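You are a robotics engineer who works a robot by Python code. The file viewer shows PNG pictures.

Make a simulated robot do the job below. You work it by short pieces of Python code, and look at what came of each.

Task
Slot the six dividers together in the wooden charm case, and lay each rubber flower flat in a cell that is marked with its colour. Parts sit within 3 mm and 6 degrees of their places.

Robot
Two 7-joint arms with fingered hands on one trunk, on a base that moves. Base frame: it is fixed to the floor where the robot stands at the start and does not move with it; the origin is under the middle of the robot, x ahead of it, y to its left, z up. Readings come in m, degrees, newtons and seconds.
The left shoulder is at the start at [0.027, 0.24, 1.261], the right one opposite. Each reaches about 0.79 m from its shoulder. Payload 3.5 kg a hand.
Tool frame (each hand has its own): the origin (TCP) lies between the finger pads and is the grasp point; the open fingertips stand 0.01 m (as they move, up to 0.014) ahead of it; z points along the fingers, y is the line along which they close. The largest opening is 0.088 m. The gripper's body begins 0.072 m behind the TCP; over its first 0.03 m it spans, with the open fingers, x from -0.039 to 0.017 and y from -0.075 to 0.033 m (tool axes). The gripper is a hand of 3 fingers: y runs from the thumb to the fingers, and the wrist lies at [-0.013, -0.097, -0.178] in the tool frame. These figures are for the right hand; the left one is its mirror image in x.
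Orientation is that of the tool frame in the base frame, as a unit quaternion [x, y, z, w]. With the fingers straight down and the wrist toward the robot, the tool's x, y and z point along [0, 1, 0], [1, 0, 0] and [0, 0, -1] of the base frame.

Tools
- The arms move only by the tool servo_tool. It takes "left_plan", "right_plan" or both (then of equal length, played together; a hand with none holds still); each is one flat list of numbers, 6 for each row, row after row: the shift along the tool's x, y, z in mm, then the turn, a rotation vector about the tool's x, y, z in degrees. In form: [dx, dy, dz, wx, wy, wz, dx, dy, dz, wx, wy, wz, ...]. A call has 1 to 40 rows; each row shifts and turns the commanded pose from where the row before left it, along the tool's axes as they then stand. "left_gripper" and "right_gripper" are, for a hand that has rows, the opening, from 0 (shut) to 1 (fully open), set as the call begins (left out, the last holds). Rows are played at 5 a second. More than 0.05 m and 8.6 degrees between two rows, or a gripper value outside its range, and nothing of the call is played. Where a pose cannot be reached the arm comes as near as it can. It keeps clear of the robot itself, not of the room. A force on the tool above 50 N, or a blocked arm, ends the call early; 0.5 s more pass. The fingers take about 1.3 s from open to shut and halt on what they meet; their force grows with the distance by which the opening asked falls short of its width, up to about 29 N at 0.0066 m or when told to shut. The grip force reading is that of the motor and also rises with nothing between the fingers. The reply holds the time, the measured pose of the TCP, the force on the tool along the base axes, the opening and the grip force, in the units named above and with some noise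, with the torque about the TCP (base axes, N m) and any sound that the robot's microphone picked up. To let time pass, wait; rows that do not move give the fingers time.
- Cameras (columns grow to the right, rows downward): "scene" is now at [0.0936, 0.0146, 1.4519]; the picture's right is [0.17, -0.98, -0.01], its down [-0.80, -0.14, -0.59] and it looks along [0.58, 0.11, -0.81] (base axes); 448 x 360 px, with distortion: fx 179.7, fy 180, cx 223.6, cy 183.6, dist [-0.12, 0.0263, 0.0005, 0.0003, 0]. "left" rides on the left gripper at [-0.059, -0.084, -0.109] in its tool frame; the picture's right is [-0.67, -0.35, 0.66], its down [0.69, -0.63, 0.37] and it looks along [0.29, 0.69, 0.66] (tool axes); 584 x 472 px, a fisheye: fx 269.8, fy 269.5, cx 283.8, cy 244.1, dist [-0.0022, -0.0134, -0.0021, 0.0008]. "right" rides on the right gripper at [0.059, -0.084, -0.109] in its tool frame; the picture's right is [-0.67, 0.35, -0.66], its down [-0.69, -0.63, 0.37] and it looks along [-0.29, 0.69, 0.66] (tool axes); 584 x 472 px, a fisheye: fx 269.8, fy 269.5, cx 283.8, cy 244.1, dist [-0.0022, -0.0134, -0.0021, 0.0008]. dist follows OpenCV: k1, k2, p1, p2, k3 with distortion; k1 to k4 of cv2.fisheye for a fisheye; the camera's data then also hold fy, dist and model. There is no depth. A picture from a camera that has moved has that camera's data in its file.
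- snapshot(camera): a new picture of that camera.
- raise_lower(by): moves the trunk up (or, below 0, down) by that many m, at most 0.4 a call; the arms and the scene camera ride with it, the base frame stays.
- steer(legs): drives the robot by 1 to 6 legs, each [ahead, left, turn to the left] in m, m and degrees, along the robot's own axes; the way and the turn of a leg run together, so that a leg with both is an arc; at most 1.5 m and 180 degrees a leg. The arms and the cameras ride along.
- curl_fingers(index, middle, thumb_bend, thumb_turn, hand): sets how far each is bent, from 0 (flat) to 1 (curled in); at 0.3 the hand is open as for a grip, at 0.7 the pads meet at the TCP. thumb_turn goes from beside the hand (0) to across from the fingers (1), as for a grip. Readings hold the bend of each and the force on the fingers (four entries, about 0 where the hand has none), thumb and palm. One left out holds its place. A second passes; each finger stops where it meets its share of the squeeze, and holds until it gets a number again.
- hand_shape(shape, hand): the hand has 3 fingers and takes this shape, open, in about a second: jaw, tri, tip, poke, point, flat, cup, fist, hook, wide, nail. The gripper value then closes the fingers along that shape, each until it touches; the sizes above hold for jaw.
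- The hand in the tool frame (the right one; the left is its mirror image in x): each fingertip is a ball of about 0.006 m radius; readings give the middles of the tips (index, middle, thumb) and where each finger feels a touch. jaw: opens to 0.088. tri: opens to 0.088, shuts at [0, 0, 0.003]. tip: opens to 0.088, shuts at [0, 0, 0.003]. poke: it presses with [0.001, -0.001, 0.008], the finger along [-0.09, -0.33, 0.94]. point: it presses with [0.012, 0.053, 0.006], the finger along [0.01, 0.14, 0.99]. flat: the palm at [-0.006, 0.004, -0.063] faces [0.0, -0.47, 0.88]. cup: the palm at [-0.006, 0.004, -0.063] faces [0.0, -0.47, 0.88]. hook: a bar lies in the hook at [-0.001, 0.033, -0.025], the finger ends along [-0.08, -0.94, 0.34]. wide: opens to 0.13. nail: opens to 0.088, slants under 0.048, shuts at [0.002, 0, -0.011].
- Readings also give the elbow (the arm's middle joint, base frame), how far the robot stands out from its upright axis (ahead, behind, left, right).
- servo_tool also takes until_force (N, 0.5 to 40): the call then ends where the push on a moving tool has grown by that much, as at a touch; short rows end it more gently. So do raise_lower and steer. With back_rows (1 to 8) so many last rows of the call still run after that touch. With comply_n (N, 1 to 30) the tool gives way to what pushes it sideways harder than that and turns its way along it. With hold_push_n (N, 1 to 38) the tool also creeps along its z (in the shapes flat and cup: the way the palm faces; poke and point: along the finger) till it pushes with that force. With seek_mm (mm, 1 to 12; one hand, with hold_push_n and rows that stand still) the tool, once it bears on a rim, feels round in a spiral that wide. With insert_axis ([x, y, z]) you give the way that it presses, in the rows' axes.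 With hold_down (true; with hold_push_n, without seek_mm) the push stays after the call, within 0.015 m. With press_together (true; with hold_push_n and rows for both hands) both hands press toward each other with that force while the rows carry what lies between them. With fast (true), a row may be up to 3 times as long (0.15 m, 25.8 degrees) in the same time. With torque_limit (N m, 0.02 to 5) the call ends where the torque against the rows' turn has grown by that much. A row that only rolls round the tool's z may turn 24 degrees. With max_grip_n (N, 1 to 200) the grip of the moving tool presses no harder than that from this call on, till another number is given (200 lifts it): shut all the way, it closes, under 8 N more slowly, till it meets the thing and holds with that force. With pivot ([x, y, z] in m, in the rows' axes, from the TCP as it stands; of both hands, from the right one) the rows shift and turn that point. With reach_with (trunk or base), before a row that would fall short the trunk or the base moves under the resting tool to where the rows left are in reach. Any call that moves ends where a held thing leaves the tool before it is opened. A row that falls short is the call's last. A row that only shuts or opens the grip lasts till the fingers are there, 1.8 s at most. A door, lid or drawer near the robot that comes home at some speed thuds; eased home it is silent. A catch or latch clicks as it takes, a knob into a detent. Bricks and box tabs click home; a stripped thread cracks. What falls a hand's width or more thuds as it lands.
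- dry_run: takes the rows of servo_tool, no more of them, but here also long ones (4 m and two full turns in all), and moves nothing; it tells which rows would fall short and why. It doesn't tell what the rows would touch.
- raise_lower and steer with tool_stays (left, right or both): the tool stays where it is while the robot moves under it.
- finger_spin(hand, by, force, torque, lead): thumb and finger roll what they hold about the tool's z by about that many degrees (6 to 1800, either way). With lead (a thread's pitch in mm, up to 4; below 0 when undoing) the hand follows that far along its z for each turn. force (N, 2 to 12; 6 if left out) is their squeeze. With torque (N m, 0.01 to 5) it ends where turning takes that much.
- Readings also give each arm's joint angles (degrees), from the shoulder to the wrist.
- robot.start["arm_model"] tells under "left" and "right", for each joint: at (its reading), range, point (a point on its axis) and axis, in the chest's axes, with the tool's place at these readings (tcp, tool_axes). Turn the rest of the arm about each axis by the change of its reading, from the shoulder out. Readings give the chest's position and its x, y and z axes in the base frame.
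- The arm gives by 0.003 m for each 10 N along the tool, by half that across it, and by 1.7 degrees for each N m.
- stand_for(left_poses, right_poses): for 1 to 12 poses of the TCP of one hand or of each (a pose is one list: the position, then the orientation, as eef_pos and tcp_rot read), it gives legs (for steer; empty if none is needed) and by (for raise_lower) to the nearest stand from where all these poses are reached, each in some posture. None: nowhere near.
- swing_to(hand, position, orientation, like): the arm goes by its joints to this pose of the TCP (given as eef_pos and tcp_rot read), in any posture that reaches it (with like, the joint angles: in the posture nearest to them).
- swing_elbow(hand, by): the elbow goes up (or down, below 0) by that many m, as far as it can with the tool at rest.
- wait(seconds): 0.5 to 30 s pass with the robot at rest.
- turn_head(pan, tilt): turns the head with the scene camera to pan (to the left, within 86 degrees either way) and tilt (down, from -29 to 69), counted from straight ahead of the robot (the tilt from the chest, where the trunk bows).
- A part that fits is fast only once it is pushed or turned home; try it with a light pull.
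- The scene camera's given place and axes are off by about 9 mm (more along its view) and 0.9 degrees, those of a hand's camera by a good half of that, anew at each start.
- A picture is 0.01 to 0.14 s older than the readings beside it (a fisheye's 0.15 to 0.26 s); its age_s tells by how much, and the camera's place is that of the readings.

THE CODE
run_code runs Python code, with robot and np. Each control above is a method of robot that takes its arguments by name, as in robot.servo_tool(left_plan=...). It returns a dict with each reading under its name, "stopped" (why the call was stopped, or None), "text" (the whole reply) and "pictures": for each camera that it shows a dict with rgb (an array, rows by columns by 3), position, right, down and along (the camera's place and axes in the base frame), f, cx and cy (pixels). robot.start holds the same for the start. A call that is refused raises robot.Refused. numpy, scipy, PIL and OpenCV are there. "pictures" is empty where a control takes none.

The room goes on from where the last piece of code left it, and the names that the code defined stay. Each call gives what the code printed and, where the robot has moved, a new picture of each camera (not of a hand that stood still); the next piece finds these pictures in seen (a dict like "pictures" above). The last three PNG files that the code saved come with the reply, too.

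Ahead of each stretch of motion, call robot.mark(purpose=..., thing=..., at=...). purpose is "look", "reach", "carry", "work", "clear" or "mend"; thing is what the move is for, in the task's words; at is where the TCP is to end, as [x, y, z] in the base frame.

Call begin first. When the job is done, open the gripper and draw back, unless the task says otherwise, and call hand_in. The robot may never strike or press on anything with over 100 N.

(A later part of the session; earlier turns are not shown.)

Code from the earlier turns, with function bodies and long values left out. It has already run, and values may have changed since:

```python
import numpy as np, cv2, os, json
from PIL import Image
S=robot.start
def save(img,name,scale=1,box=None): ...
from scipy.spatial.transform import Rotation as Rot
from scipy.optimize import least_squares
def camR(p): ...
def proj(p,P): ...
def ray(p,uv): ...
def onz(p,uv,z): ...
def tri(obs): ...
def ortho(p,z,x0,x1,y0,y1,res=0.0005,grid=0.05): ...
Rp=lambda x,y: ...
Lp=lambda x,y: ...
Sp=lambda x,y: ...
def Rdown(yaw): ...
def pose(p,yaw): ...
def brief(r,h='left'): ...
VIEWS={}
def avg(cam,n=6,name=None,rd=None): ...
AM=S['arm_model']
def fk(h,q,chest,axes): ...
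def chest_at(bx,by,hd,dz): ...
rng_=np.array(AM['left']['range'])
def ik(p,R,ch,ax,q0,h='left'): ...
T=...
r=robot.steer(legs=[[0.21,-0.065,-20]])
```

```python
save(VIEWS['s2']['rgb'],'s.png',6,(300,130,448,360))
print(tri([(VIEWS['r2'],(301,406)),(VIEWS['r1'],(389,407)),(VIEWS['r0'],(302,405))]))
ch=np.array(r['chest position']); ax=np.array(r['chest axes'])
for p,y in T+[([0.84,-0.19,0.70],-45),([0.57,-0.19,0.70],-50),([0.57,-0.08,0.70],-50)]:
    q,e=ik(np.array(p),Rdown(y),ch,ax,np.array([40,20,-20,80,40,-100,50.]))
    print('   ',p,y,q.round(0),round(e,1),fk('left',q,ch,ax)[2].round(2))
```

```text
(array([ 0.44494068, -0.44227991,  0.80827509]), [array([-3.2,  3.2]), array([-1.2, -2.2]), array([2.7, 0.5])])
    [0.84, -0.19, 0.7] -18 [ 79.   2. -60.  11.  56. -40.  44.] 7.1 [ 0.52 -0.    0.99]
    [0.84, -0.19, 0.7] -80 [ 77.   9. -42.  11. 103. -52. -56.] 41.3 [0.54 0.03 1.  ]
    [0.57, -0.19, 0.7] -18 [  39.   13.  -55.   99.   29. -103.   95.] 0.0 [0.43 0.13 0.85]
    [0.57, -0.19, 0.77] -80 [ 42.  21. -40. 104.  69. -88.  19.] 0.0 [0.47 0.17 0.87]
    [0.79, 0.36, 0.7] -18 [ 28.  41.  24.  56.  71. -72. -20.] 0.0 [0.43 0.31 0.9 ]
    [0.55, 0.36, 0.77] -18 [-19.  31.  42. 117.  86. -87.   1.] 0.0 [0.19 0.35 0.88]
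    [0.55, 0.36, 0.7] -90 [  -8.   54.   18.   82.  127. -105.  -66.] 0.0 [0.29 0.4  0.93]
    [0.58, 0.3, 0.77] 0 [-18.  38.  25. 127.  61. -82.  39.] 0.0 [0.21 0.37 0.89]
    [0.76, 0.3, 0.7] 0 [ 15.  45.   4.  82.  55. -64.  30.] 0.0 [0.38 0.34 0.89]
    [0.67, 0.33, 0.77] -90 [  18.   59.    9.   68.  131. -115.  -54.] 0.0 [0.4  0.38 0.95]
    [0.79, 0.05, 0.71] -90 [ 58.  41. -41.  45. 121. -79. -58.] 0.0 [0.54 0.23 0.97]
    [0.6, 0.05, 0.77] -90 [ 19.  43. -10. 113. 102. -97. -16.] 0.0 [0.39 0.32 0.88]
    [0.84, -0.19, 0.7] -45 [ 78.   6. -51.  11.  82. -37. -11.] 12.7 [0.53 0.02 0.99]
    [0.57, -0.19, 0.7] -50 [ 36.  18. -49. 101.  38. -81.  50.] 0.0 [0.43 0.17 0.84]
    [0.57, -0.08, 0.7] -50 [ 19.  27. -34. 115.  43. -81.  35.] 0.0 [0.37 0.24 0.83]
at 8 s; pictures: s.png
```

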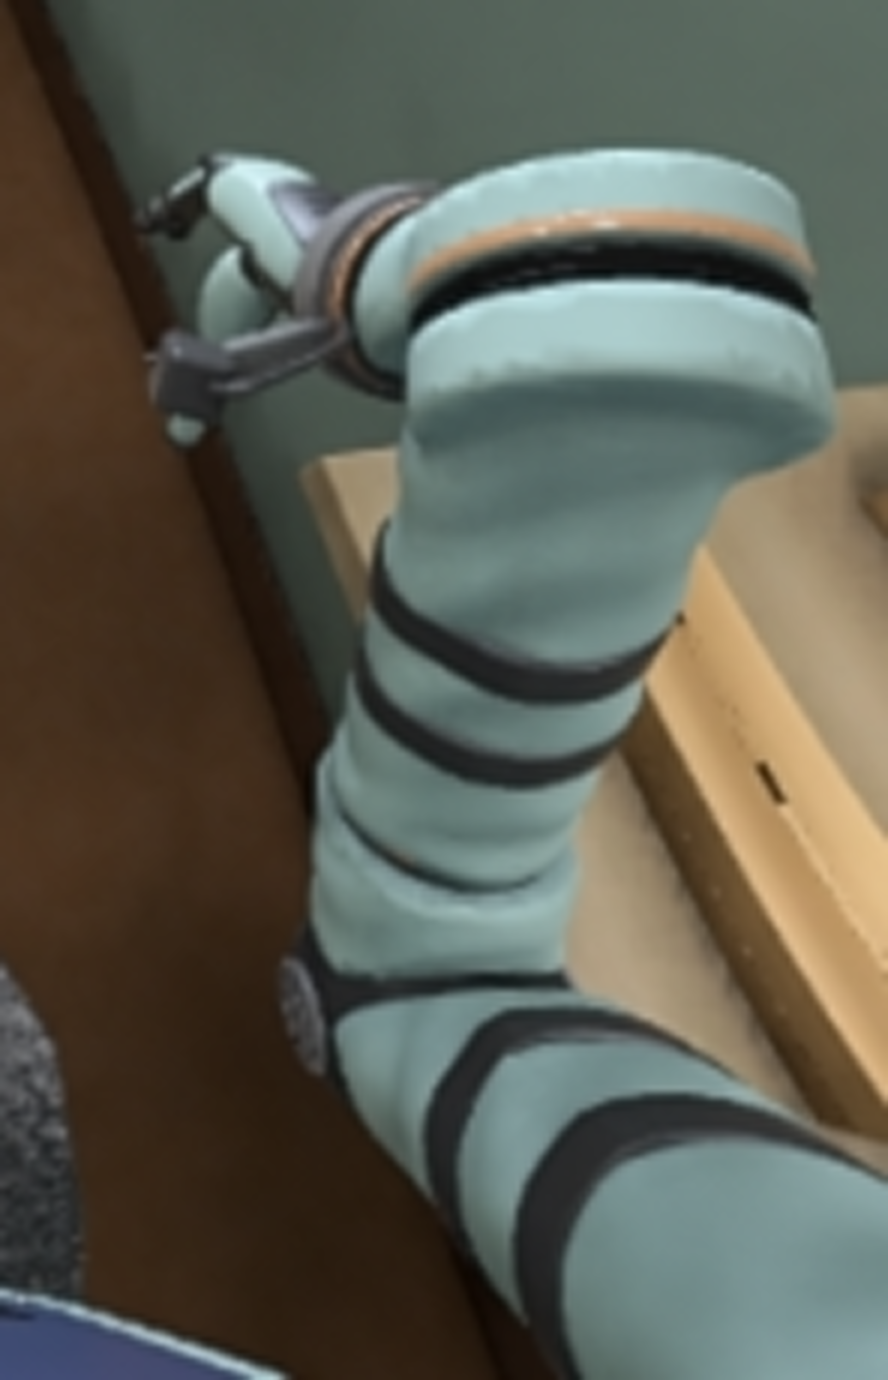

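```python
for st in [(0.205,-0.04,-23,0),(0.195,-0.045,-24,0)]:
    ch,ax=chest_at(*st); print(st)
    for p,y in T+[([0.84,-0.19,0.70],-45),([0.57,-0.19,0.70],-50),([0.57,-0.08,0.70],-50),([0.58,0.30,0.70],0),([0.55,0.24,0.76],-18)]:
        q,e=ik(np.array(p),Rdown(y),ch,ax,np.array([40,20,-20,80,40,-100,50.]))
        print('   ',p,y,q.round(0),round(e,1),fk('left',q,ch,ax)[2].round(2))
```

```text
(0.205, -0.04, -23, 0)
    [0.84, -0.19, 0.7] -18 [ 54.  18. -38.  63.  33. -73.  70.] 0.0 [0.59 0.09 0.91]
    [0.84, -0.19, 0.7] -80 [ 60.  19. -26.  43.  81. -66. -30.] 0.0 [0.61 0.08 0.93]
    [0.57, -0.19, 0.7] -18 [  23.    7.  -50.  108.   17. -112.   95.] 0.0 [0.44 0.13 0.81]
    [0.57, -0.19, 0.77] -80 [ 32.  22. -39. 119.  60. -95.  32.] 0.0 [0.52 0.17 0.84]
    [0.79, 0.36, 0.7] -18 [ -2.  41.  31.  83.  77. -70.  -8.] 0.0 [0.42 0.36 0.88]
    [0.55, 0.36, 0.77] -18 [-31.  11.  57. 128.  93. -93.  -7.] 0.0 [0.2  0.3  0.88]
    [0.55, 0.36, 0.7] -90 [-35.  47.  29.  97. 127. -94. -73.] 0.0 [0.29 0.42 0.97]
    [0.58, 0.3, 0.77] 0 [-34.  14.  39. 139.  62. -82.  26.] 0.0 [0.2  0.31 0.89]
    [0.76, 0.3, 0.7] 0 [ -8.  36.  23. 103.  52. -70.  32.] 0.0 [0.38 0.35 0.87]
    [0.67, 0.33, 0.77] -90 [ -16.   57.   29.   91.  133. -105.  -54.] 0.0 [0.4  0.42 0.96]
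    [0.79, 0.05, 0.71] -90 [ 29.  48. -16.  81. 105. -81. -38.] 0.0 [0.56 0.29 0.91]
    [0.6, 0.05, 0.77] -90 [ -0.  52.  -6. 131.  93. -82. -10.] 0.0 [0.44 0.38 0.91]
    [0.84, -0.19, 0.7] -45 [ 52.  20. -31.  62.  48. -62.  27.] 0.0 [0.59 0.1  0.9 ]
    [0.57, -0.19, 0.7] -50 [ 26.  19. -49. 113.  29. -90.  61.] 0.0 [0.48 0.17 0.82]
    [0.57, -0.08, 0.7] -50 [  7.  28. -36. 127.  31. -85.  46.] 0.0 [0.42 0.27 0.83]
    [0.58, 0.3, 0.7] 0 [-42.  31.  19. 128.  41. -53.  38.] 0.0 [0.21 0.37 0.95]
    [0.55, 0.24, 0.76] -18 [-47.  29.  23. 143.  56. -62.  22.] 0.0 [0.19 0.37 0.96]
(0.195, -0.045, -24, 0)
    [0.84, -0.19, 0.7] -18 [ 53.  18. -33.  63.  31. -73.  66.] 0.0 [0.58 0.08 0.9 ]
    [0.84, -0.19, 0.7] -80 [ 60.  19. -23.  42.  81. -67. -32.] 0.0 [0.61 0.07 0.93]
    [0.57, -0.19, 0.7] -18 [  22.    9.  -47.  109.   18. -111.   94.] 0.0 [0.44 0.13 0.81]
    [0.57, -0.19, 0.77] -80 [ 30.  22. -36. 119.  61. -96.  30.] 0.0 [0.51 0.17 0.84]
    [0.79, 0.36, 0.7] -18 [ -1.  43.  31.  80.  78. -69.  -9.] 0.0 [0.42 0.35 0.89]
    [0.55, 0.36, 0.77] -18 [-30.  11.  58. 126.  93. -93.  -8.] 0.0 [0.21 0.29 0.88]
    [0.55, 0.36, 0.7] -90 [-33.  45.  32.  95. 127. -99. -71.] 0.0 [0.29 0.41 0.96]
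    [0.58, 0.3, 0.77] 0 [-33.  14.  41. 138.  64. -83.  26.] 0.0 [0.2  0.3  0.88]
    [0.76, 0.3, 0.7] 0 [ -7.  36.  24. 101.  53. -70.  30.] 0.0 [0.38 0.34 0.87]
    [0.67, 0.33, 0.77] -90 [ -14.   55.   32.   88.  133. -111.  -52.] 0.0 [0.4  0.41 0.95]
    [0.79, 0.05, 0.71] -90 [ 28.  45. -10.  79. 104. -86. -39.] 0.0 [0.55 0.28 0.9 ]
    [0.6, 0.05, 0.77] -90 [  1.  67. -13. 130.  93. -64. -13.] 0.0 [0.47 0.4  0.97]
    [0.84, -0.19, 0.7] -45 [ 52.  20. -28.  61.  48. -62.  24.] 0.0 [0.59 0.1  0.9 ]
    [0.57, -0.19, 0.7] -50 [ 25.  20. -47. 113.  30. -89.  61.] 0.0 [0.48 0.17 0.82]
    [0.57, -0.08, 0.7] -50 [  6.  29. -34. 127.  33. -83.  45.] 0.0 [0.41 0.27 0.83]
    [0.58, 0.3, 0.7] 0 [-41.  29.  22. 127.  44. -54.  34.] 0.0 [0.21 0.36 0.94]
    [0.55, 0.24, 0.76] -18 [-45.  26.  26. 142.  60. -64.  18.] 0.0 [0.18 0.36 0.95]
at 8 s; pictures: none, as the robot has not moved
```

```python
robot.mark(purpose="reach",thing="first long divider",at=[0.661,-0.075,0.795])
r=robot.steer(legs=[[0.044,0.035,-9.5]])
print(r['text']); last=r
for c in ('left','right','scene'): avg(c,8,c[0]+'3',r)
save(VIEWS['l3']['rgb'],'l.png',2.5)
```

```text
time: 9.3
left_eef_pos: [0.6578, -0.0716, 0.7944]
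left_tcp_rot: [0.837, 0.547, 0.0, 0.001]
left_ft_force: [-0.2, 0.2, 0.1]
left_torque: [0.02, 0.03, 0.0]
left_width: 0.0878
left_grip_force: 0.1
left_shape: jaw
left_bend: [0.3, 0.3, 0.3, 0.97]
left_finger forces: [0.0, 0.0, 0.1, 0.0, 0.0, 0.1]
left_fingertips: [[-0.0058, 0.0491, 0.0024], [0.0092, 0.0505, 0.003], [0.0004, -0.0498, 0.001]]
left_joint angles: [17.2, 12.9, -16.2, 129.6, 40.1, -120.0, 65.3]
left_elbow: [0.4332, 0.1711, 0.8121]
right_eef_pos: [0.4977, -0.3938, 0.8677]
right_tcp_rot: [0.836, 0.548, 0.001, 0.0]
right_ft_force: [0.1, -0.6, 0.6]
right_torque: [0.01, -0.05, 0.02]
right_width: 0.0878
right_grip_force: 0.0
right_shape: jaw
right_bend: [0.3, 0.3, 0.3, 0.97]
right_finger forces: [0.0, 0.0, 0.1, 0.0, 0.1, 0.1]
right_fingertips: [[0.005, 0.0488, 0.0013], [-0.0094, 0.0499, 0.0029], [0.0001, -0.0496, 0.0006]]
right_joint angles: [23.5, 14.5, -6.4, 140.5, 69.6, -151.3, 83.3]
right_elbow: [0.2278, -0.3893, 0.825]
trunk travel left (down, up): [-0.187, 0.267]
robot x, y, heading: [0.1929, -0.0486, -23.6]
stands out: [0.499, 0.26, 0.355, 0.363]
chest position: [0.2195, -0.058, 1.1082]
chest axes: [[0.9003, -0.3925, -0.1882], [0.4, 0.9165, 0.0016], [0.1719, -0.0767, 0.9821]]
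head pan, tilt: [10.0, 51.7]
stops so far: 1
at 9 s; pictures: scene, right, left, l.png
```

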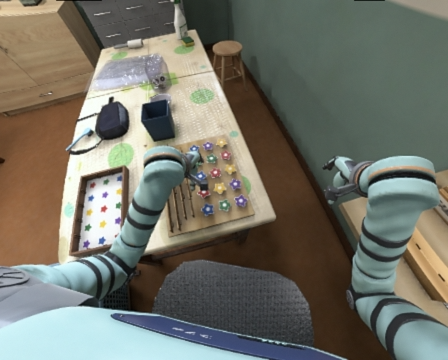

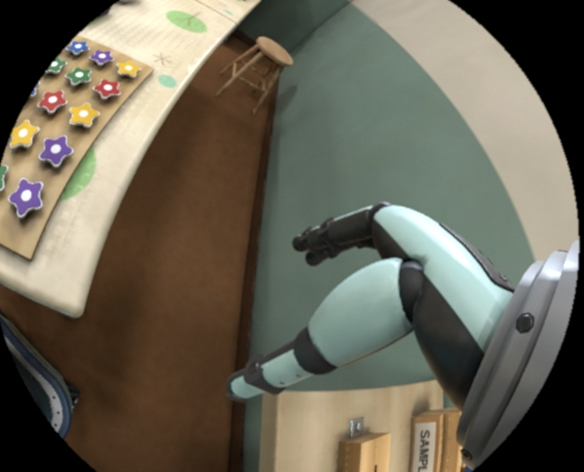

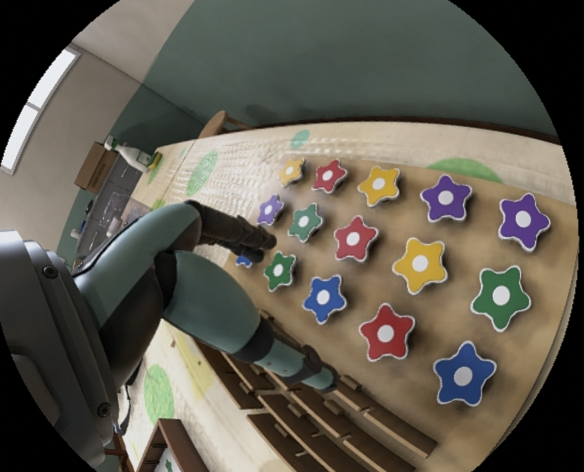

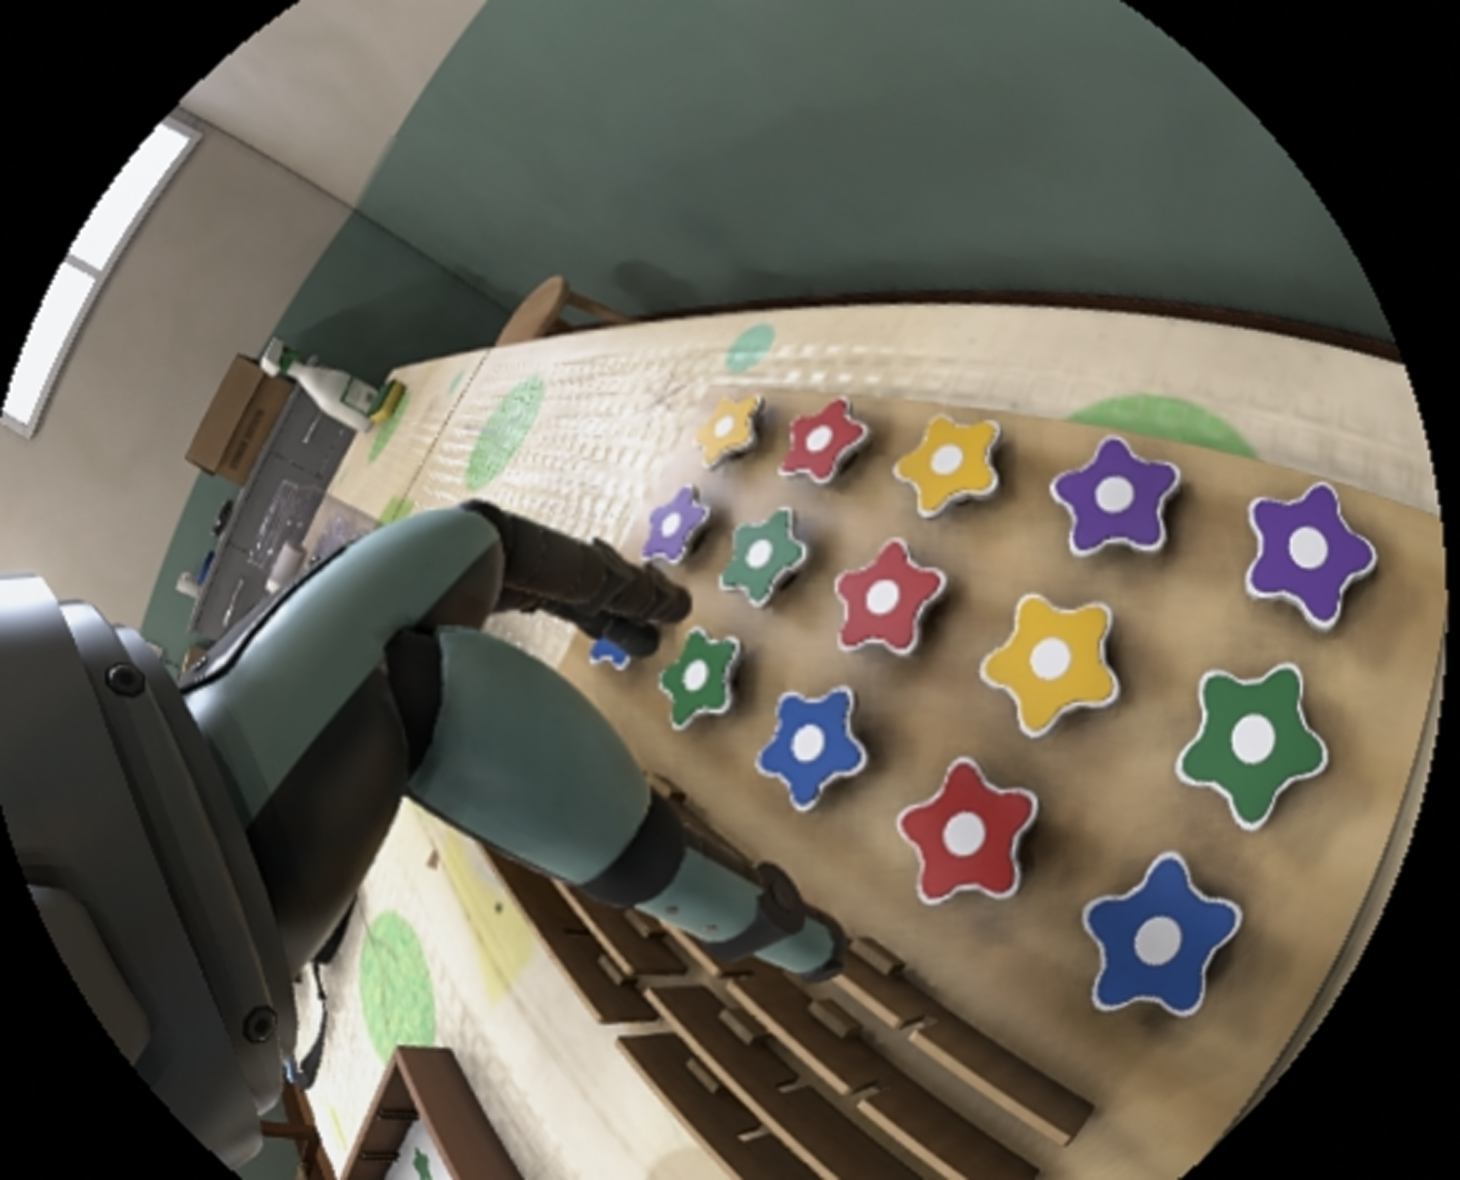

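```python
from scipy import ndimage as ndi
def img(p): return p['rgbf'] if 'rgbf' in p else p['rgb'].astype(np.float32)
def patch(p,c,half,res=0.0002,ex=(0,-1,0),ey=(-1,0,0),hv=None):
    ex=np.array(ex,float);ey=np.array(ey,float)
    n=int(round(half/res)); m=n if hv is None else int(round(hv/res))
    a,b=np.meshgrid(np.arange(-n,n+1)*res,np.arange(-m,m+1)*res)
    P=np.asarray(c)+a[...,None]*ex+b[...,None]*ey
    uv=proj(p,P.reshape(-1,3)).reshape(a.shape+(2,)).astype(np.float32)
    return cv2.remap(img(p),uv[...,0],uv[...,1],cv2.INTER_CUBIC),P
def u8(a): return np.clip(a,0,255).astype(np.uint8)
FL={}
for i in range(5):
    for j in range(3):
        FL[(i,j)]=np.array([0.571+0.0666*i+0.0015*j,-0.080-0.057*j+0.0015*i,0.7068])
MK={}
for i in range(5):
    for j in range(3):
        MK[(i,j)]=np.array([0.5528+0.0585*i,0.2989+0.0585*(1-j),0.693])
rows=[]
for v in ['l0','l1','l2','l3','r0','r1','r2','r3']:
    rows.append(np.concatenate([u8(patch(VIEWS[v],FL[k],0.028,0.0006)[0]) for k in FL],1))
for v in ['l0','l1','l2','r0','r1','s1','s2','s3']:
    rows.append(np.concatenate([u8(patch(VIEWS[v],MK[k],0.028,0.0006)[0]) for k in MK],1))
Image.fromarray(np.concatenate(rows,0)).save('a.png')
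```

```text
at 9 s; pictures: a.png
```

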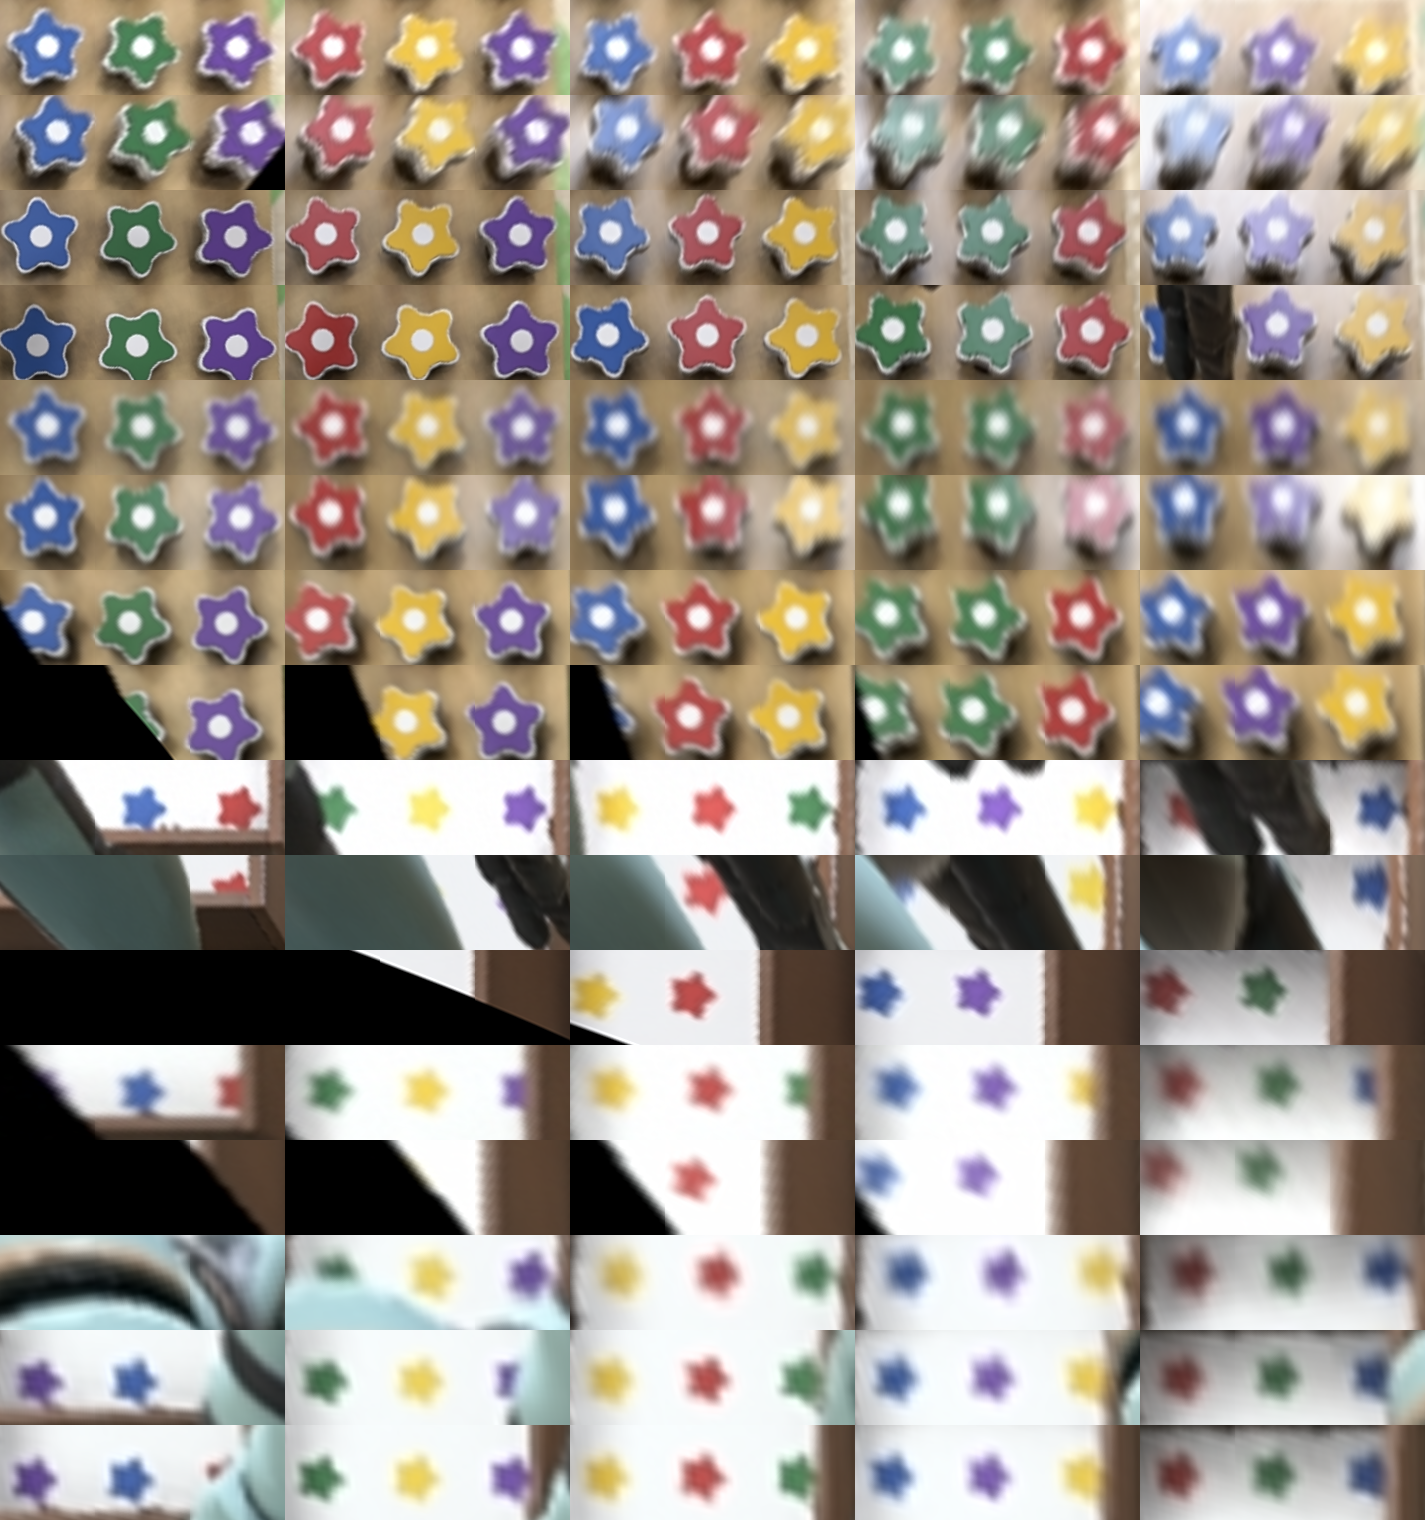

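```python
def det_dot(p,c,search=0.012):
    im,P=patch(p,c,0.024,0.0002)
    g=im.min(2); n=g.shape[0]//2
    yy,xx=np.mgrid[:g.shape[0],:g.shape[1]]
    k=np.hypot(*np.mgrid[-52:53,-52:53])*0.0002
    ker=(k<0.0055)/(k<0.0055).sum()-((k>0.0075)&(k<0.0102))/((k>0.0075)&(k<0.0102)).sum()
    sc=cv2.filter2D(g,-1,ker.astype(np.float32)); sc[np.hypot(yy-n,xx-n)*0.0002>search]=-1e3
    cy,cx=np.unravel_index(sc.argmax(),sc.shape); q=sc.max()
    for it in range(4):
        d=np.hypot(yy-cy,xx-cx)*0.0002
        hi=np.median(g[d<0.003]); lo=np.median(g[(d>0.009)&(d<0.011)])
        w=np.clip(((g-lo)/(hi-lo+1e-6)-0.25)/0.5,0,1)*(d<0.0095)
        if w.sum()==0: return None
        cy=(w*yy).sum()/w.sum(); cx=(w*xx).sum()/w.sum()
    X=(w[...,None]*P).sum((0,1))/w.sum()
    return X,q,np.sqrt(w.sum()/np.pi)*0.2
def det_mark(p,c,search=0.012):
    im,P=patch(p,c,0.028,0.0002)
    sat=(im.max(2)-im.min(2)); g=1-im.min(2)/ (ndi.gaussian_filter(ndi.maximum_filter(im.min(2),70),10)+1e-3)
    n=g.shape[0]//2; yy,xx=np.mgrid[:g.shape[0],:g.shape[1]]
    k=np.hypot(*np.mgrid[-82:83,-82:83])*0.0002
    ker=(k<0.009)/(k<0.009).sum()-((k>0.014)&(k<0.016))/((k>0.014)&(k<0.016)).sum()
    sc=cv2.filter2D(g,-1,ker.astype(np.float32)); sc[np.hypot(yy-n,xx-n)*0.0002>search]=-1e3
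    cy,cx=np.unravel_index(sc.argmax(),sc.shape); q=sc.max()
    for it in range(4):
        d=np.hypot(yy-cy,xx-cx)*0.0002
        hi=np.median(g[d<0.004]); lo=np.median(g[(d>0.015)&(d<0.017)])
        w=np.clip(((g-lo)/(hi-lo+1e-6)-0.25)/0.5,0,1)*(d<0.015)
        if w.sum()==0: return None
        cy=(w*yy).sum()/w.sum(); cx=(w*xx).sum()/w.sum()
    X=(w[...,None]*P).sum((0,1))/w.sum()
    ring=((g-lo)/(hi-lo+1e-6))[(d>0.0148)&(d<0.0165)]
    ang=np.arctan2(P[...,1]-X[1],P[...,0]-X[0]); m5=(w*d**2*np.exp(5j*ang)).sum()
    return X,q,np.sqrt(w.sum()/np.pi)*0.2,np.percentile(np.abs(ring),98),np.degrees(np.angle(m5))/5
OBS=[]
okF={'l0':range(15),'l1':[0,1,3,4,5,6,7],'l2':range(15),'l3':[k for k in range(15) if k!=12],'r0':range(14),'r1':range(11),'r2':range(1,15),'r3':[2,4,5,7,8,10,11,13,14],'s0':range(12),'s1':range(12),'s2':range(15),'s3':[0,1,2,4,5,7,8,10,11,13,14]}
keysF=list(FL)
for v,ids in okF.items():
    out=[]
    for k in ids:
        d=det_dot(VIEWS[v],FL[keysF[k]],0.016)
        if d and d[1]>25: OBS.append((v,('F',)+keysF[k],proj(VIEWS[v],d[0])[0])); out.append(round(d[2],1))
    print(v,out)
for v in ['l0','l1','l2','r0','r1','s1','s2','s3']:
    out=[]
    for k in MK:
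        d=det_mark(VIEWS[v],MK[k],0.016)
        if d and d[1]>0.25 and d[3]<0.3 and 9<d[2]<12.5: OBS.append((v,('M',)+k,proj(VIEWS[v],d[0])[0])); out.append((k,round(d[2],1),round(d[4])))
    print(v,out)
```

```text
l0 [np.float32(6.6), np.float32(6.5), np.float32(6.6), np.float32(6.6), np.float32(6.4), np.float32(6.6), np.float32(6.6), np.float32(6.5), np.float32(6.2), np.float32(6.3), np.float32(6.3), np.float32(6.6), np.float32(6.5), np.float32(6.4), np.float32(6.3)]
l1 [np.float32(6.8), np.float32(6.7), np.float32(6.6), np.float32(6.5), np.float32(6.7), np.float32(6.5), np.float32(6.6)]
l2 [np.float32(6.6), np.float32(6.6), np.float32(6.6), np.float32(6.6), np.float32(6.6), np.float32(6.7), np.float32(6.6), np.float32(6.7), np.float32(6.6), np.float32(6.5), np.float32(6.5), np.float32(6.6), np.float32(6.4), np.float32(6.4), np.float32(6.1)]
l3 [np.float32(6.8), np.float32(6.7), np.float32(6.7), np.float32(6.8), np.float32(6.7), np.float32(6.8), np.float32(6.8), np.float32(6.8), np.float32(6.8), np.float32(6.9), np.float32(6.8), np.float32(6.9), np.float32(6.7), np.float32(6.4)]
r0 [np.float32(6.7), np.float32(6.6), np.float32(6.6), np.float32(6.6), np.float32(6.2), np.float32(6.4), np.float32(6.6), np.float32(6.5), np.float32(6.1), np.float32(6.5), np.float32(6.4), np.float32(6.5), np.float32(6.4), np.float32(6.5)]
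r1 [np.float32(6.9), np.float32(6.8), np.float32(6.8), np.float32(6.9), np.float32(6.4), np.float32(6.8), np.float32(6.8), np.float32(6.6), np.float32(6.4), np.float32(6.8), np.float32(6.5)]
r2 [np.float32(6.7), np.float32(6.8), np.float32(6.9), np.float32(6.7), np.float32(6.8), np.float32(6.9), np.float32(7.0), np.float32(6.7), np.float32(6.9), np.float32(6.9), np.float32(6.9), np.float32(6.9), np.float32(6.9), np.float32(6.6)]
r3 [np.float32(6.9), np.float32(6.8), np.float32(6.9), np.float32(7.1), np.float32(6.8), np.float32(7.1), np.float32(7.2), np.float32(7.1), np.float32(6.7)]
s0 [np.float32(5.9), np.float32(6.1), np.float32(6.2), np.float32(6.1), np.float32(6.1), np.float32(6.1), np.float32(6.1), np.float32(6.2), np.float32(6.0), np.float32(6.8), np.float32(6.1), np.float32(6.1)]
s1 [np.float32(6.2), np.float32(6.7), np.float32(6.5), np.float32(6.2), np.float32(6.1), np.float32(6.3), np.float32(6.3), np.float32(6.0), np.float32(7.5), np.float32(6.1), np.float32(5.9), np.float32(6.1)]
s2 [np.float32(6.4), np.float32(6.3), np.float32(6.5), np.float32(6.6), np.float32(6.1), np.float32(6.3), np.float32(6.2), np.float32(6.5), np.float32(5.9), np.float32(6.3), np.float32(6.0), np.float32(6.3), np.float32(6.2), np.float32(6.1), np.float32(6.1)]
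s3 [np.float32(6.4), np.float32(6.1), np.float32(6.3), np.float32(6.0), np.float32(6.1), np.float32(6.4), np.float32(6.0), np.float32(6.2), np.float32(6.1), np.float32(6.2), np.float32(6.0)]
l0 [((1, 1), np.float32(11.6), -17), ((2, 0), np.float32(11.4), -18), ((2, 1), np.float32(12.0), -18), ((3, 0), np.float32(11.6), -18), ((3, 1), np.float32(11.9), -20)]
l1 []
l2 [((2, 1), np.float32(12.1), -18)]
r0 [((1, 0), np.float32(11.2), -19), ((1, 1), np.float32(11.0), -18), ((2, 0), np.float32(10.8), -19), ((2, 1), np.float32(11.1), -18), ((3, 0), np.float32(10.9), -19), ((3, 1), np.float32(11.2), -18), ((4, 0), np.float32(11.0), -16), ((4, 1), np.float32(11.0), -19)]
r1 [((2, 1), np.float32(10.9), -18), ((3, 1), np.float32(10.9), -18), ((4, 1), np.float32(11.2), -19)]
s1 [((1, 1), np.float32(11.5), -17), ((2, 0), np.float32(10.8), -16), ((2, 1), np.float32(10.9), -20), ((3, 0), np.float32(10.9), -20), ((3, 1), np.float32(10.9), -19), ((4, 1), np.float32(10.8), -16)]
s2 [((1, 0), np.float32(11.5), -19), ((1, 1), np.float32(11.3), -17), ((2, 0), np.float32(11.0), -18), ((2, 1), np.float32(11.5), -18), ((3, 0), np.float32(11.0), -18), ((3, 1), np.float32(11.2), -18), ((4, 0), np.float32(11.0), -19), ((4, 1), np.float32(11.2), -18)]
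s3 [((1, 0), np.float32(11.8), -19), ((1, 1), np.float32(11.5), -19), ((2, 0), np.float32(10.9), -18), ((2, 1), np.float32(11.9), -19), ((3, 0), np.float32(11.2), -18), ((3, 1), np.float32(11.4), -18), ((4, 0), np.float32(11.4), -17), ((4, 1), np.float32(11.6), -19)]
at 9 s; pictures: none, as the robot has not moved
```

```python
CAL={'left':np.zeros(6),'right':np.zeros(6),'scene':np.zeros(6)}
def cor(p,cal=None,extra=None):
    cal=CAL[p['cam']] if cal is None else cal
    R=camR(p); q=dict(p)
    pos=np.asarray(p['position'])+R.T@cal[:3]*1e-3
    R2=Rot.from_rotvec(np.radians(cal[3:6])).as_matrix()@R
    if extra is not None:
        pos=pos+extra[:3]*1e-3; R2=R2@Rot.from_rotvec(np.radians(extra[3:6])).as_matrix().T
    q['position']=pos; q['right'],q['down'],q['along']=R2
    return q
def BA(sigp=0.3,sigr=0.05,cams=('left','right','scene'),verbose=True,extra_res=None):
    obs=[o for o in OBS if VIEWS[o[0]]['cam'] in cams]
    vs=sorted({o[0] for o in obs})
    byv={v:[o for o in obs if o[0]==v] for v in vs}
    def unpack(x):
        cal={c:x[6*i:6*i+6] for i,c in enumerate(('left','right','scene'))}
        F={k:np.array([x[18+2*n]*1e-3,x[19+2*n]*1e-3,x[48]*1e-3]) for n,k in enumerate(keysF)}
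        cx,cy,cz,th,px,py=x[49:55]; c,s=np.cos(np.radians(th)),np.sin(np.radians(th))
        M={(i,j):np.array([cx+c*(i-2)*px-s*(1-j)*py,cy+s*(i-2)*px+c*(1-j)*py,cz])*1e-3 for i in range(5) for j in range(3)}
        ex={v:x[55+6*n:61+6*n] for n,v in enumerate(vs)}
        return cal,F,M,ex
    def f(x,parts=False):
        cal,F,M,ex=unpack(x); res=[]; pr={}
        for v in vs:
            p=cor(VIEWS[v],cal[VIEWS[v]['cam']],ex[v])
            X=np.array([(F if o[1][0]=='F' else M)[o[1][1:]] for o in byv[v]])
            e=proj(p,X)-np.array([o[2] for o in byv[v]]); pr[v]=e
            res.append(e.ravel()/0.15); res.append(ex[v]/np.array([sigp]*3+[sigr]*3))
        for c in cal: res.append(cal[c]/(np.array([3,3,4,.4,.4,.4])*(1.8 if c=='scene' else 1)))
        if extra_res: res.append(extra_res(cal,F,M))
        return pr if parts else np.concatenate(res)
    x0=np.concatenate([CAL['left'],CAL['right'],CAL['scene'],np.array([FL[k][:2] for k in keysF]).ravel()*1e3,[FL[(0,0)][2]*1e3],list(MK[(2,1)]*1e3)+[0,58.5,58.5],np.zeros(6*len(vs))])
    s=least_squares(f,x0,loss='soft_l1',f_scale=2)
    cal,F,M,ex=unpack(s.x); cov=np.linalg.pinv(s.jac.T@s.jac); sd=np.sqrt(np.diag(cov))
    if verbose:
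        pr=f(s.x,True); print('cost',round(s.cost,1),len(s.fun))
        for v in vs: print(v,len(pr[v]),'rms %.2f'%np.sqrt((pr[v]**2).mean()),ex[v].round(2))
        for i,c in enumerate(cal): print(c,cal[c].round(2),sd[6*i:6*i+6].round(2))
        print('zF',s.x[48].round(2),sd[48].round(2),'F00',F[(0,0)].round(4),sd[18:20].round(2),'case',s.x[49:55].round(2),sd[49:55].round(2))
    return cal,F,M,s.x[49:55],ex
np.set_printoptions(suppress=True,linewidth=170)
res=BA(0.05,0.01)
res=BA(0.5,0.1)
```

```text
cost 647.1 466
l0 20 rms 0.11 [-0.01 -0.02  0.01 -0.01  0.   -0.  ]
l1 7 rms 0.15 [ 0.03  0.03 -0.    0.01 -0.    0.01]
l2 16 rms 0.27 [-1.73 -0.29  0.74 -0.02 -0.01 -0.08]
l3 14 rms 0.22 [ 0.43  0.13 -2.15  0.02  0.01  0.02]
r0 22 rms 0.12 [-0.06  0.03  0.    0.01  0.01  0.02]
r1 14 rms 0.24 [ 0.07 -0.04 -0.01 -0.01 -0.01 -0.09]
r2 14 rms 0.25 [-0.04  0.1   0.09  0.2  -0.02  0.04]
r3 9 rms 0.47 [ 0.03 -0.09 -0.09 -0.08  0.02 -0.01]
s0 12 rms 0.08 [ 0.    0.01 -0.    0.01 -0.    0.01]
s1 18 rms 0.52 [ 0.01 -0.01 -0.   -0.01 -0.   -0.  ]
s2 23 rms 0.10 [ 0.03  0.02  0.01  0.01 -0.02  0.  ]
s3 19 rms 0.12 [-0.05 -0.02 -0.01 -0.01  0.09 -0.  ]
left [-2.31 25.14 -6.48  0.83  0.6   1.51] [1.69 2.78 2.03 0.14 0.09 0.14]
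right [-19.94 -12.02  -8.84  -0.73   0.73   1.64] [2.51 1.1  2.   0.14 0.09 0.14]
scene [-9.24 19.11 15.37 -0.42  1.52  1.7 ] [1.4  2.13 2.2  0.07 0.11 0.18]
zF 716.74 2.64 F00 [ 0.5523 -0.0534  0.7167] [1.76 2.26] case [637.51 318.05 698.34   1.99  57.21  57.22] [3.02 2.71 2.75 0.22 0.14 0.21]
cost 139.3 466
l0 20 rms 0.07 [-0.18  0.   -0.01 -0.   -0.01 -0.  ]
l1 7 rms 0.03 [ 0.22 -0.03  0.16 -0.01 -0.05  0.05]
l2 16 rms 0.05 [-4.01 -0.13  1.39 -0.01 -0.1  -0.1 ]
l3 14 rms 0.04 [ 1.85  0.01 -2.35  0.05  0.17  0.04]
r0 22 rms 0.06 [-0.83 -0.06  0.45 -0.02  0.    0.02]
r1 14 rms 0.07 [ 1.09 -0.21 -0.33  0.08 -0.02 -0.11]
r2 14 rms 0.05 [-1.91  0.04  0.95  0.04 -0.11  0.1 ]
r3 9 rms 0.07 [ 4.    0.23 -1.19 -0.07  0.33 -0.01]
s0 12 rms 0.07 [ 0.08  0.05 -0.01  0.02 -0.03  0.01]
s1 18 rms 0.51 [ 0.43  0.3  -0.39  0.02 -0.04  0.02]
s2 23 rms 0.06 [-0.29  0.07  0.11  0.02  0.02 -0.01]
s3 19 rms 0.05 [-0.35 -0.26  0.21 -0.03  0.06 -0.01]
left [ 0.83  0.53 -6.15 -0.1  -0.01  0.21] [2.23 2.08 2.87 0.14 0.11 0.15]
right [-3.27 -6.98 -2.61  0.35  0.24  0.38] [2.12 1.91 2.48 0.14 0.11 0.15]
scene [ 4.01  5.99 15.31 -0.27  0.7   0.1 ] [2.02 2.21 2.71 0.11 0.13 0.18]
zF 724.54 2.95 F00 [ 0.5591 -0.076   0.7245] [2.5  2.15] case [653.54 289.16 708.64   0.11  56.61  56.9 ] [3.41 2.96 3.05 0.22 0.23 0.27]
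at 9 s; pictures: none, as the robot has not moved
```

```python
for v in VIEWS: VIEWS[v]['stand']={'0':0,'1':0,'2':1,'3':None}[v[1]]
ODO=np.zeros((2,3)); EX={}
def cor(p,cal=None,extra=None,odo=None):
    cal=CAL[p['cam']] if cal is None else cal
    odo=ODO if odo is None else odo
    R=camR(p); q=dict(p)
    pos=np.asarray(p['position'])+R.T@cal[:3]*1e-3
    R2=Rot.from_rotvec(np.radians(cal[3:6])).as_matrix()@R
    if p.get('stand') is not None:
        o=odo[p['stand']]; Rz=Rot.from_euler('z',o[2],degrees=True).as_matrix(); c0=np.array([0.2,0,0])
        pos=Rz@(pos-c0)+c0+np.array([o[0],o[1],0])*1e-3; R2=R2@Rz.T
    if extra is not None:
        pos=pos+extra[:3]*1e-3; R2=R2@Rot.from_rotvec(np.radians(extra[3:6])).as_matrix().T
    q['position']=pos; q['right'],q['down'],q['along']=R2
    return q
def BA(sigp=0.3,sigr=0.05,cams=('left','right','scene'),verbose=True,extra_res=None,apply=False):
    obs=[o for o in OBS if VIEWS[o[0]]['cam'] in cams]
    vs=sorted({o[0] for o in obs})
    byv={v:[o for o in obs if o[0]==v] for v in vs}
    def unpack(x):
        cal={c:x[6*i:6*i+6] for i,c in enumerate(('left','right','scene'))}
        F={k:np.array([x[18+2*n]*1e-3,x[19+2*n]*1e-3,x[48]*1e-3]) for n,k in enumerate(keysF)}
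        cx,cy,cz,th,px,py=x[49:55]; c,s=np.cos(np.radians(th)),np.sin(np.radians(th))
        M={(i,j):np.array([cx+c*(i-2)*px-s*(1-j)*py,cy+s*(i-2)*px+c*(1-j)*py,cz])*1e-3 for i in range(5) for j in range(3)}
        ex={v:x[61+6*n:67+6*n] for n,v in enumerate(vs)}
        return cal,F,M,ex,x[55:61].reshape(2,3)
    def f(x,parts=False):
        cal,F,M,ex,odo=unpack(x); res=[]; pr={}
        for v in vs:
            p=cor(VIEWS[v],cal[VIEWS[v]['cam']],ex[v],odo)
            X=np.array([(F if o[1][0]=='F' else M)[o[1][1:]] for o in byv[v]])
            e=proj(p,X)-np.array([o[2] for o in byv[v]]); pr[v]=e
            res.append(e.ravel()/0.1); res.append(ex[v]/np.array([sigp]*3+[sigr]*3))
        for c in cal: res.append(cal[c]/(np.array([3,3,4,.4,.4,.4])*(1.8 if c=='scene' else 1)))
        res.append((odo/np.array([10,10,1.])).ravel())
        if extra_res: res.append(extra_res(cal,F,M))
        return pr if parts else np.concatenate(res)
    x0=np.concatenate([CAL['left'],CAL['right'],CAL['scene'],np.array([FL[k][:2] for k in keysF]).ravel()*1e3,[FL[(0,0)][2]*1e3],list(MK[(2,1)]*1e3)+[0,58.5,58.5],ODO.ravel(),np.concatenate([EX.get(v,np.zeros(6)) for v in vs])])
    s=least_squares(f,x0,loss='soft_l1',f_scale=2)
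    cal,F,M,ex,odo=unpack(s.x); cov=np.linalg.pinv(s.jac.T@s.jac); sd=np.sqrt(np.diag(cov))
    if verbose:
        pr=f(s.x,True); print('cost',round(s.cost,1),len(s.fun))
        for v in vs: print(v,len(pr[v]),'rms %.2f'%np.sqrt((pr[v]**2).mean()),ex[v].round(2))
        for i,c in enumerate(cal): print(c,cal[c].round(2),sd[6*i:6*i+6].round(2))
        print('odo',odo.round(2).tolist())
        print('zF',s.x[48].round(2),sd[48].round(2),'F00',F[(0,0)].round(4),sd[18:20].round(2),'case',s.x[49:55].round(2),sd[49:55].round(2))
    if apply:
        CAL.update(cal); FL.update(F); MK.update(M); EX.update(ex); ODO[:]=odo
        globals()['CASE']=s.x[49:55].copy()
    return cal,F,M,s.x[49:55],ex
OBS=[o for o in OBS if not(o[0]=='s1' and o[1]==('F',2,2))]
res=BA(0.05,0.01)
res=BA(0.4,0.1)
```

```text
cost 627.2 470
l0 20 rms 0.09 [-0.01  0.   -0.03  0.    0.01  0.  ]
l1 7 rms 0.12 [ 0.06  0.02  0.03  0.   -0.01  0.02]
l2 16 rms 0.11 [-0.11 -0.36  1.36 -0.02 -0.03 -0.06]
l3 14 rms 0.10 [ 0.05  0.14 -2.41  0.02  0.02  0.01]
r0 22 rms 0.13 [-0.14 -0.    0.03  0.    0.01  0.01]
r1 14 rms 0.14 [ 0.04 -0.03 -0.02 -0.   -0.   -0.14]
r2 14 rms 0.10 [ 0.02  0.11  0.14  0.06 -0.31  0.06]
r3 9 rms 0.26 [ 0.02 -0.07 -0.16 -0.1   0.14 -0.01]
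s0 12 rms 0.07 [ 0.  0.  0. -0. -0.  0.]
s1 17 rms 0.06 [ 0.    0.01 -0.02  0.    0.    0.  ]
s2 23 rms 0.09 [ 0.06  0.02 -0.   -0.   -0.16  0.  ]
s3 19 rms 0.14 [-0.09 -0.02  0.01  0.    0.17 -0.01]
left [ 2.91  0.4  -4.55 -0.39 -0.19  0.21] [2.51 2.12 2.14 0.16 0.1  0.16]
right [-1.81 -5.94 -1.04  0.66  0.13  0.4 ] [2.04 2.63 1.9  0.17 0.1  0.16]
scene [ 4.59  5.72 16.45 -0.24  0.49 -0.04] [2.43 2.51 1.84 0.05 0.14 0.21]
odo [[-2.23, 2.69, -0.07], [-4.99, 1.38, -0.11]]
zF 721.67 2.06 F00 [ 0.5579 -0.0777  0.7217] [2.56 2.22] case [655.36 288.96 703.55  -0.21  56.83  57.04] [3.38 2.39 2.12 0.26 0.1  0.15]
cost 112.0 470
l0 20 rms 0.06 [-0.04  0.13 -0.16  0.   -0.02  0.02]
l1 7 rms 0.02 [ 0.29  0.07  0.2  -0.02 -0.08  0.11]
l2 16 rms 0.05 [-0.58 -0.23  1.68 -0.   -0.08 -0.08]
l3 14 rms 0.04 [ 0.15  0.01 -2.04  0.06  0.24 -0.05]
r0 22 rms 0.06 [-1.81 -0.04  0.39 -0.03  0.02  0.03]
r1 14 rms 0.06 [ 0.28 -0.45 -0.35  0.12 -0.01 -0.08]
r2 14 rms 0.04 [ 0.05  0.    0.84  0.01 -0.15  0.1 ]
r3 9 rms 0.05 [ 0.96  0.3  -0.88 -0.06  0.41 -0.06]
s0 12 rms 0.07 [ 0.02  0.03 -0.03  0.02  0.    0.02]
s1 17 rms 0.05 [ 0.21  0.21 -0.29  0.04 -0.01  0.04]
s2 23 rms 0.06 [ 0.48  0.23 -0.21 -0.02 -0.12  0.  ]
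s3 19 rms 0.06 [-2.28 -0.32  0.58 -0.    0.15 -0.06]
left [ 2.04 -1.28 -6.55 -0.24 -0.07  0.03] [2.53 2.19 3.2  0.19 0.12 0.19]
right [-2.08 -6.79 -1.81  0.51  0.18  0.22] [2.28 2.73 2.97 0.19 0.12 0.19]
scene [ 5.29  4.72 16.59 -0.25  0.61 -0.14] [2.53 2.62 3.14 0.09 0.15 0.25]
odo [[-1.51, 0.63, -0.11], [-5.21, 0.91, -0.11]]
zF 725.31 2.91 F00 [ 0.5569 -0.0781  0.7253] [3.03 2.33] case [652.97 285.41 709.9   -0.24  56.43  56.76] [3.81 2.91 2.99 0.29 0.23 0.24]
at 9 s; pictures: none, as the robot has not moved
```

```python
from scipy.spatial.transform import Slerp
READ=[]
def rpose(r,h='left'): return np.array(r[h+'_eef_pos'],float),Rot.from_quat(r[h+'_tcp_rot']).as_matrix()
MOUNT=[]
def add_mount(p,r):
    P,R=rpose(r); MOUNT.append((R.T@(np.asarray(p['position'])-P),R.T@camR(p).T))
for v in ('l0','l1','l2','l3'): add_mount(VIEWS[v],VIEWS[v]['rd'])
print(np.array([m[0] for m in MOUNT])*1e3)
def mount(): return np.mean([m[0] for m in MOUNT],0),Rot.from_matrix([m[1] for m in MOUNT]).mean().as_matrix()
def tool_from_cam(p):
    t,Rm=mount(); R=camR(p).T@Rm.T; return np.asarray(p['position'])-R@t,R
def ypr(R):
    d=R@Rdown(0).T
    e=Rot.from_matrix(d).as_euler('ZYX',degrees=True); return e
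CMD=list(tool_from_cam(VIEWS['l3'])); print(CMD[0],ypr(CMD[1]))
def rows_for(poses,start=None):
    p,R=CMD if start is None else start; out=[]
    for p2,R2 in poses:
        out+=list(R.T@(np.asarray(p2)-p)*1000)+list(np.degrees(Rot.from_matrix(R.T@R2).as_rotvec())); p,R=np.asarray(p2,float),R2
    return [float(round(x,4)) for x in out]
def path(wps,step=0.035,astep=7.0,blend=0.02,ease=True,start=None):
    """smooth path through waypoints (pos,R); corners rounded"""
    st=CMD if start is None else start
    W=[(np.asarray(st[0],float),st[1])]+[(np.asarray(p,float),R) for p,R in wps]
    L=[max(np.linalg.norm(W[i+1][0]-W[i][0])/step,np.degrees(Rot.from_matrix(W[i][1].T@W[i+1][1]).magnitude())/astep,1e-6) for i in range(len(W)-1)]
    cum=np.concatenate([[0],np.cumsum(L)]); sl=Slerp(cum,Rot.from_matrix([w[1] for w in W])); Ps=np.array([w[0] for w in W])
    tot=cum[-1]
    if ease and tot>2:
        n=int(np.ceil(tot+1)); v=np.ones(n); v[0]=0.6; v[-1]=0.4; s=np.cumsum(v)/v.sum()*tot
    else:
        n=max(1,int(np.ceil(tot-1e-9))); s=np.arange(1,n+1)/n*tot
    s[-1]=tot
    return [(np.array([np.interp(u,cum,Ps[:,k]) for k in range(3)]),sl(min(u,tot)).as_matrix()) for u in s]
def play(poses,grip=None,quiet=False,**kw):
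    global last
    a=dict(left_plan=rows_for(poses),**kw)
    if grip is not None: a['left_gripper']=float(grip)
    r=robot.servo_tool(**a); last=r
    pic=r['pictures'].get('left')
    if pic is not None: add_mount(pic,r); act=tool_from_cam(pic)
    else: act=rpose(r)
    if r['stopped'] or 'commanded pose is now' in r['text'] or kw.get('hold_push_n') or kw.get('comply_n'): CMD[:]=act
    else: CMD[:]=[np.asarray(poses[-1][0],float),poses[-1][1]]
    globals()['ACT']=act; READ.append(r)
    if not quiet:
        print('t',r['time'],'act',(act[0]*1e3).round(1),ypr(act[1]).round(2),'err',((act[0]-poses[-1][0])*1e3).round(1),'F',r['left_ft_force'],'w',r['left_width'],'g',r['left_grip_force'],'stop',r['stopped'])
        known=('time','left_','right_','trunk','robot x','stands','chest','head','stops so far')
        ex=[l for l in r['text'].split('\n') if not l.startswith(known)]
        if ex: print('   ',ex)
    return r
def dry(poses): 
    print(robot.dry_run(left_plan=rows_for(poses))['text'])
def look(name,n=8,cam='left'):
    p=avg(cam,n,name,last); p['stand']=None; return p
pl=path([([0.69,-0.023,0.785],Rdown(-90))])
dry(pl)
robot.mark(purpose="reach",thing="first long divider",at=[0.69,-0.023,0.785])
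r=play(pl,grip=0.16)
print(r['left_fingertips'],r['left_joint angles'],r['chest position'])
look('l4'); look('s4',4,'scene'); look('r4',4,'right')
save(VIEWS['l4']['rgb'],'l.png',2.5)
```

```text
[[ -58.2         -85.40913554 -109.15882725]
 [ -59.09203903  -84.70796097 -108.82840747]
 [ -59.58176502  -82.93559631 -108.50433236]
 [ -59.11547342  -82.59497029 -110.57382912]]
[ 0.6588561  -0.07202356  0.79565578] [-23.61733282  -0.03063957  -0.02211053]
every row is in reach
left fingertips at the last pose, as now bent (base frame): [[0.686, -0.072, 0.782], [0.7, -0.073, 0.781], [0.691, 0.027, 0.783]]
t 12.5 act [691.7 -23.  783.5] [-89.77  -0.11  -0.  ] err [ 1.7  0.  -1.5] F [0.0, 0.4, 0.8] w 0.013 g 0.1 stop None
    ["left joints allow a turn about the tool's z of: [230.0, -120.0]"]
[[-0.0049, 0.0127, 0.0034], [0.0089, 0.0133, 0.0043], [-0.0001, -0.0141, 0.0039]] [21.9, 39.1, -6.8, 112.0, 96.6, -99.3, -5.9] [0.2214, -0.0567, 1.1086]
at 13 s; pictures: scene, right, left, l.png
```

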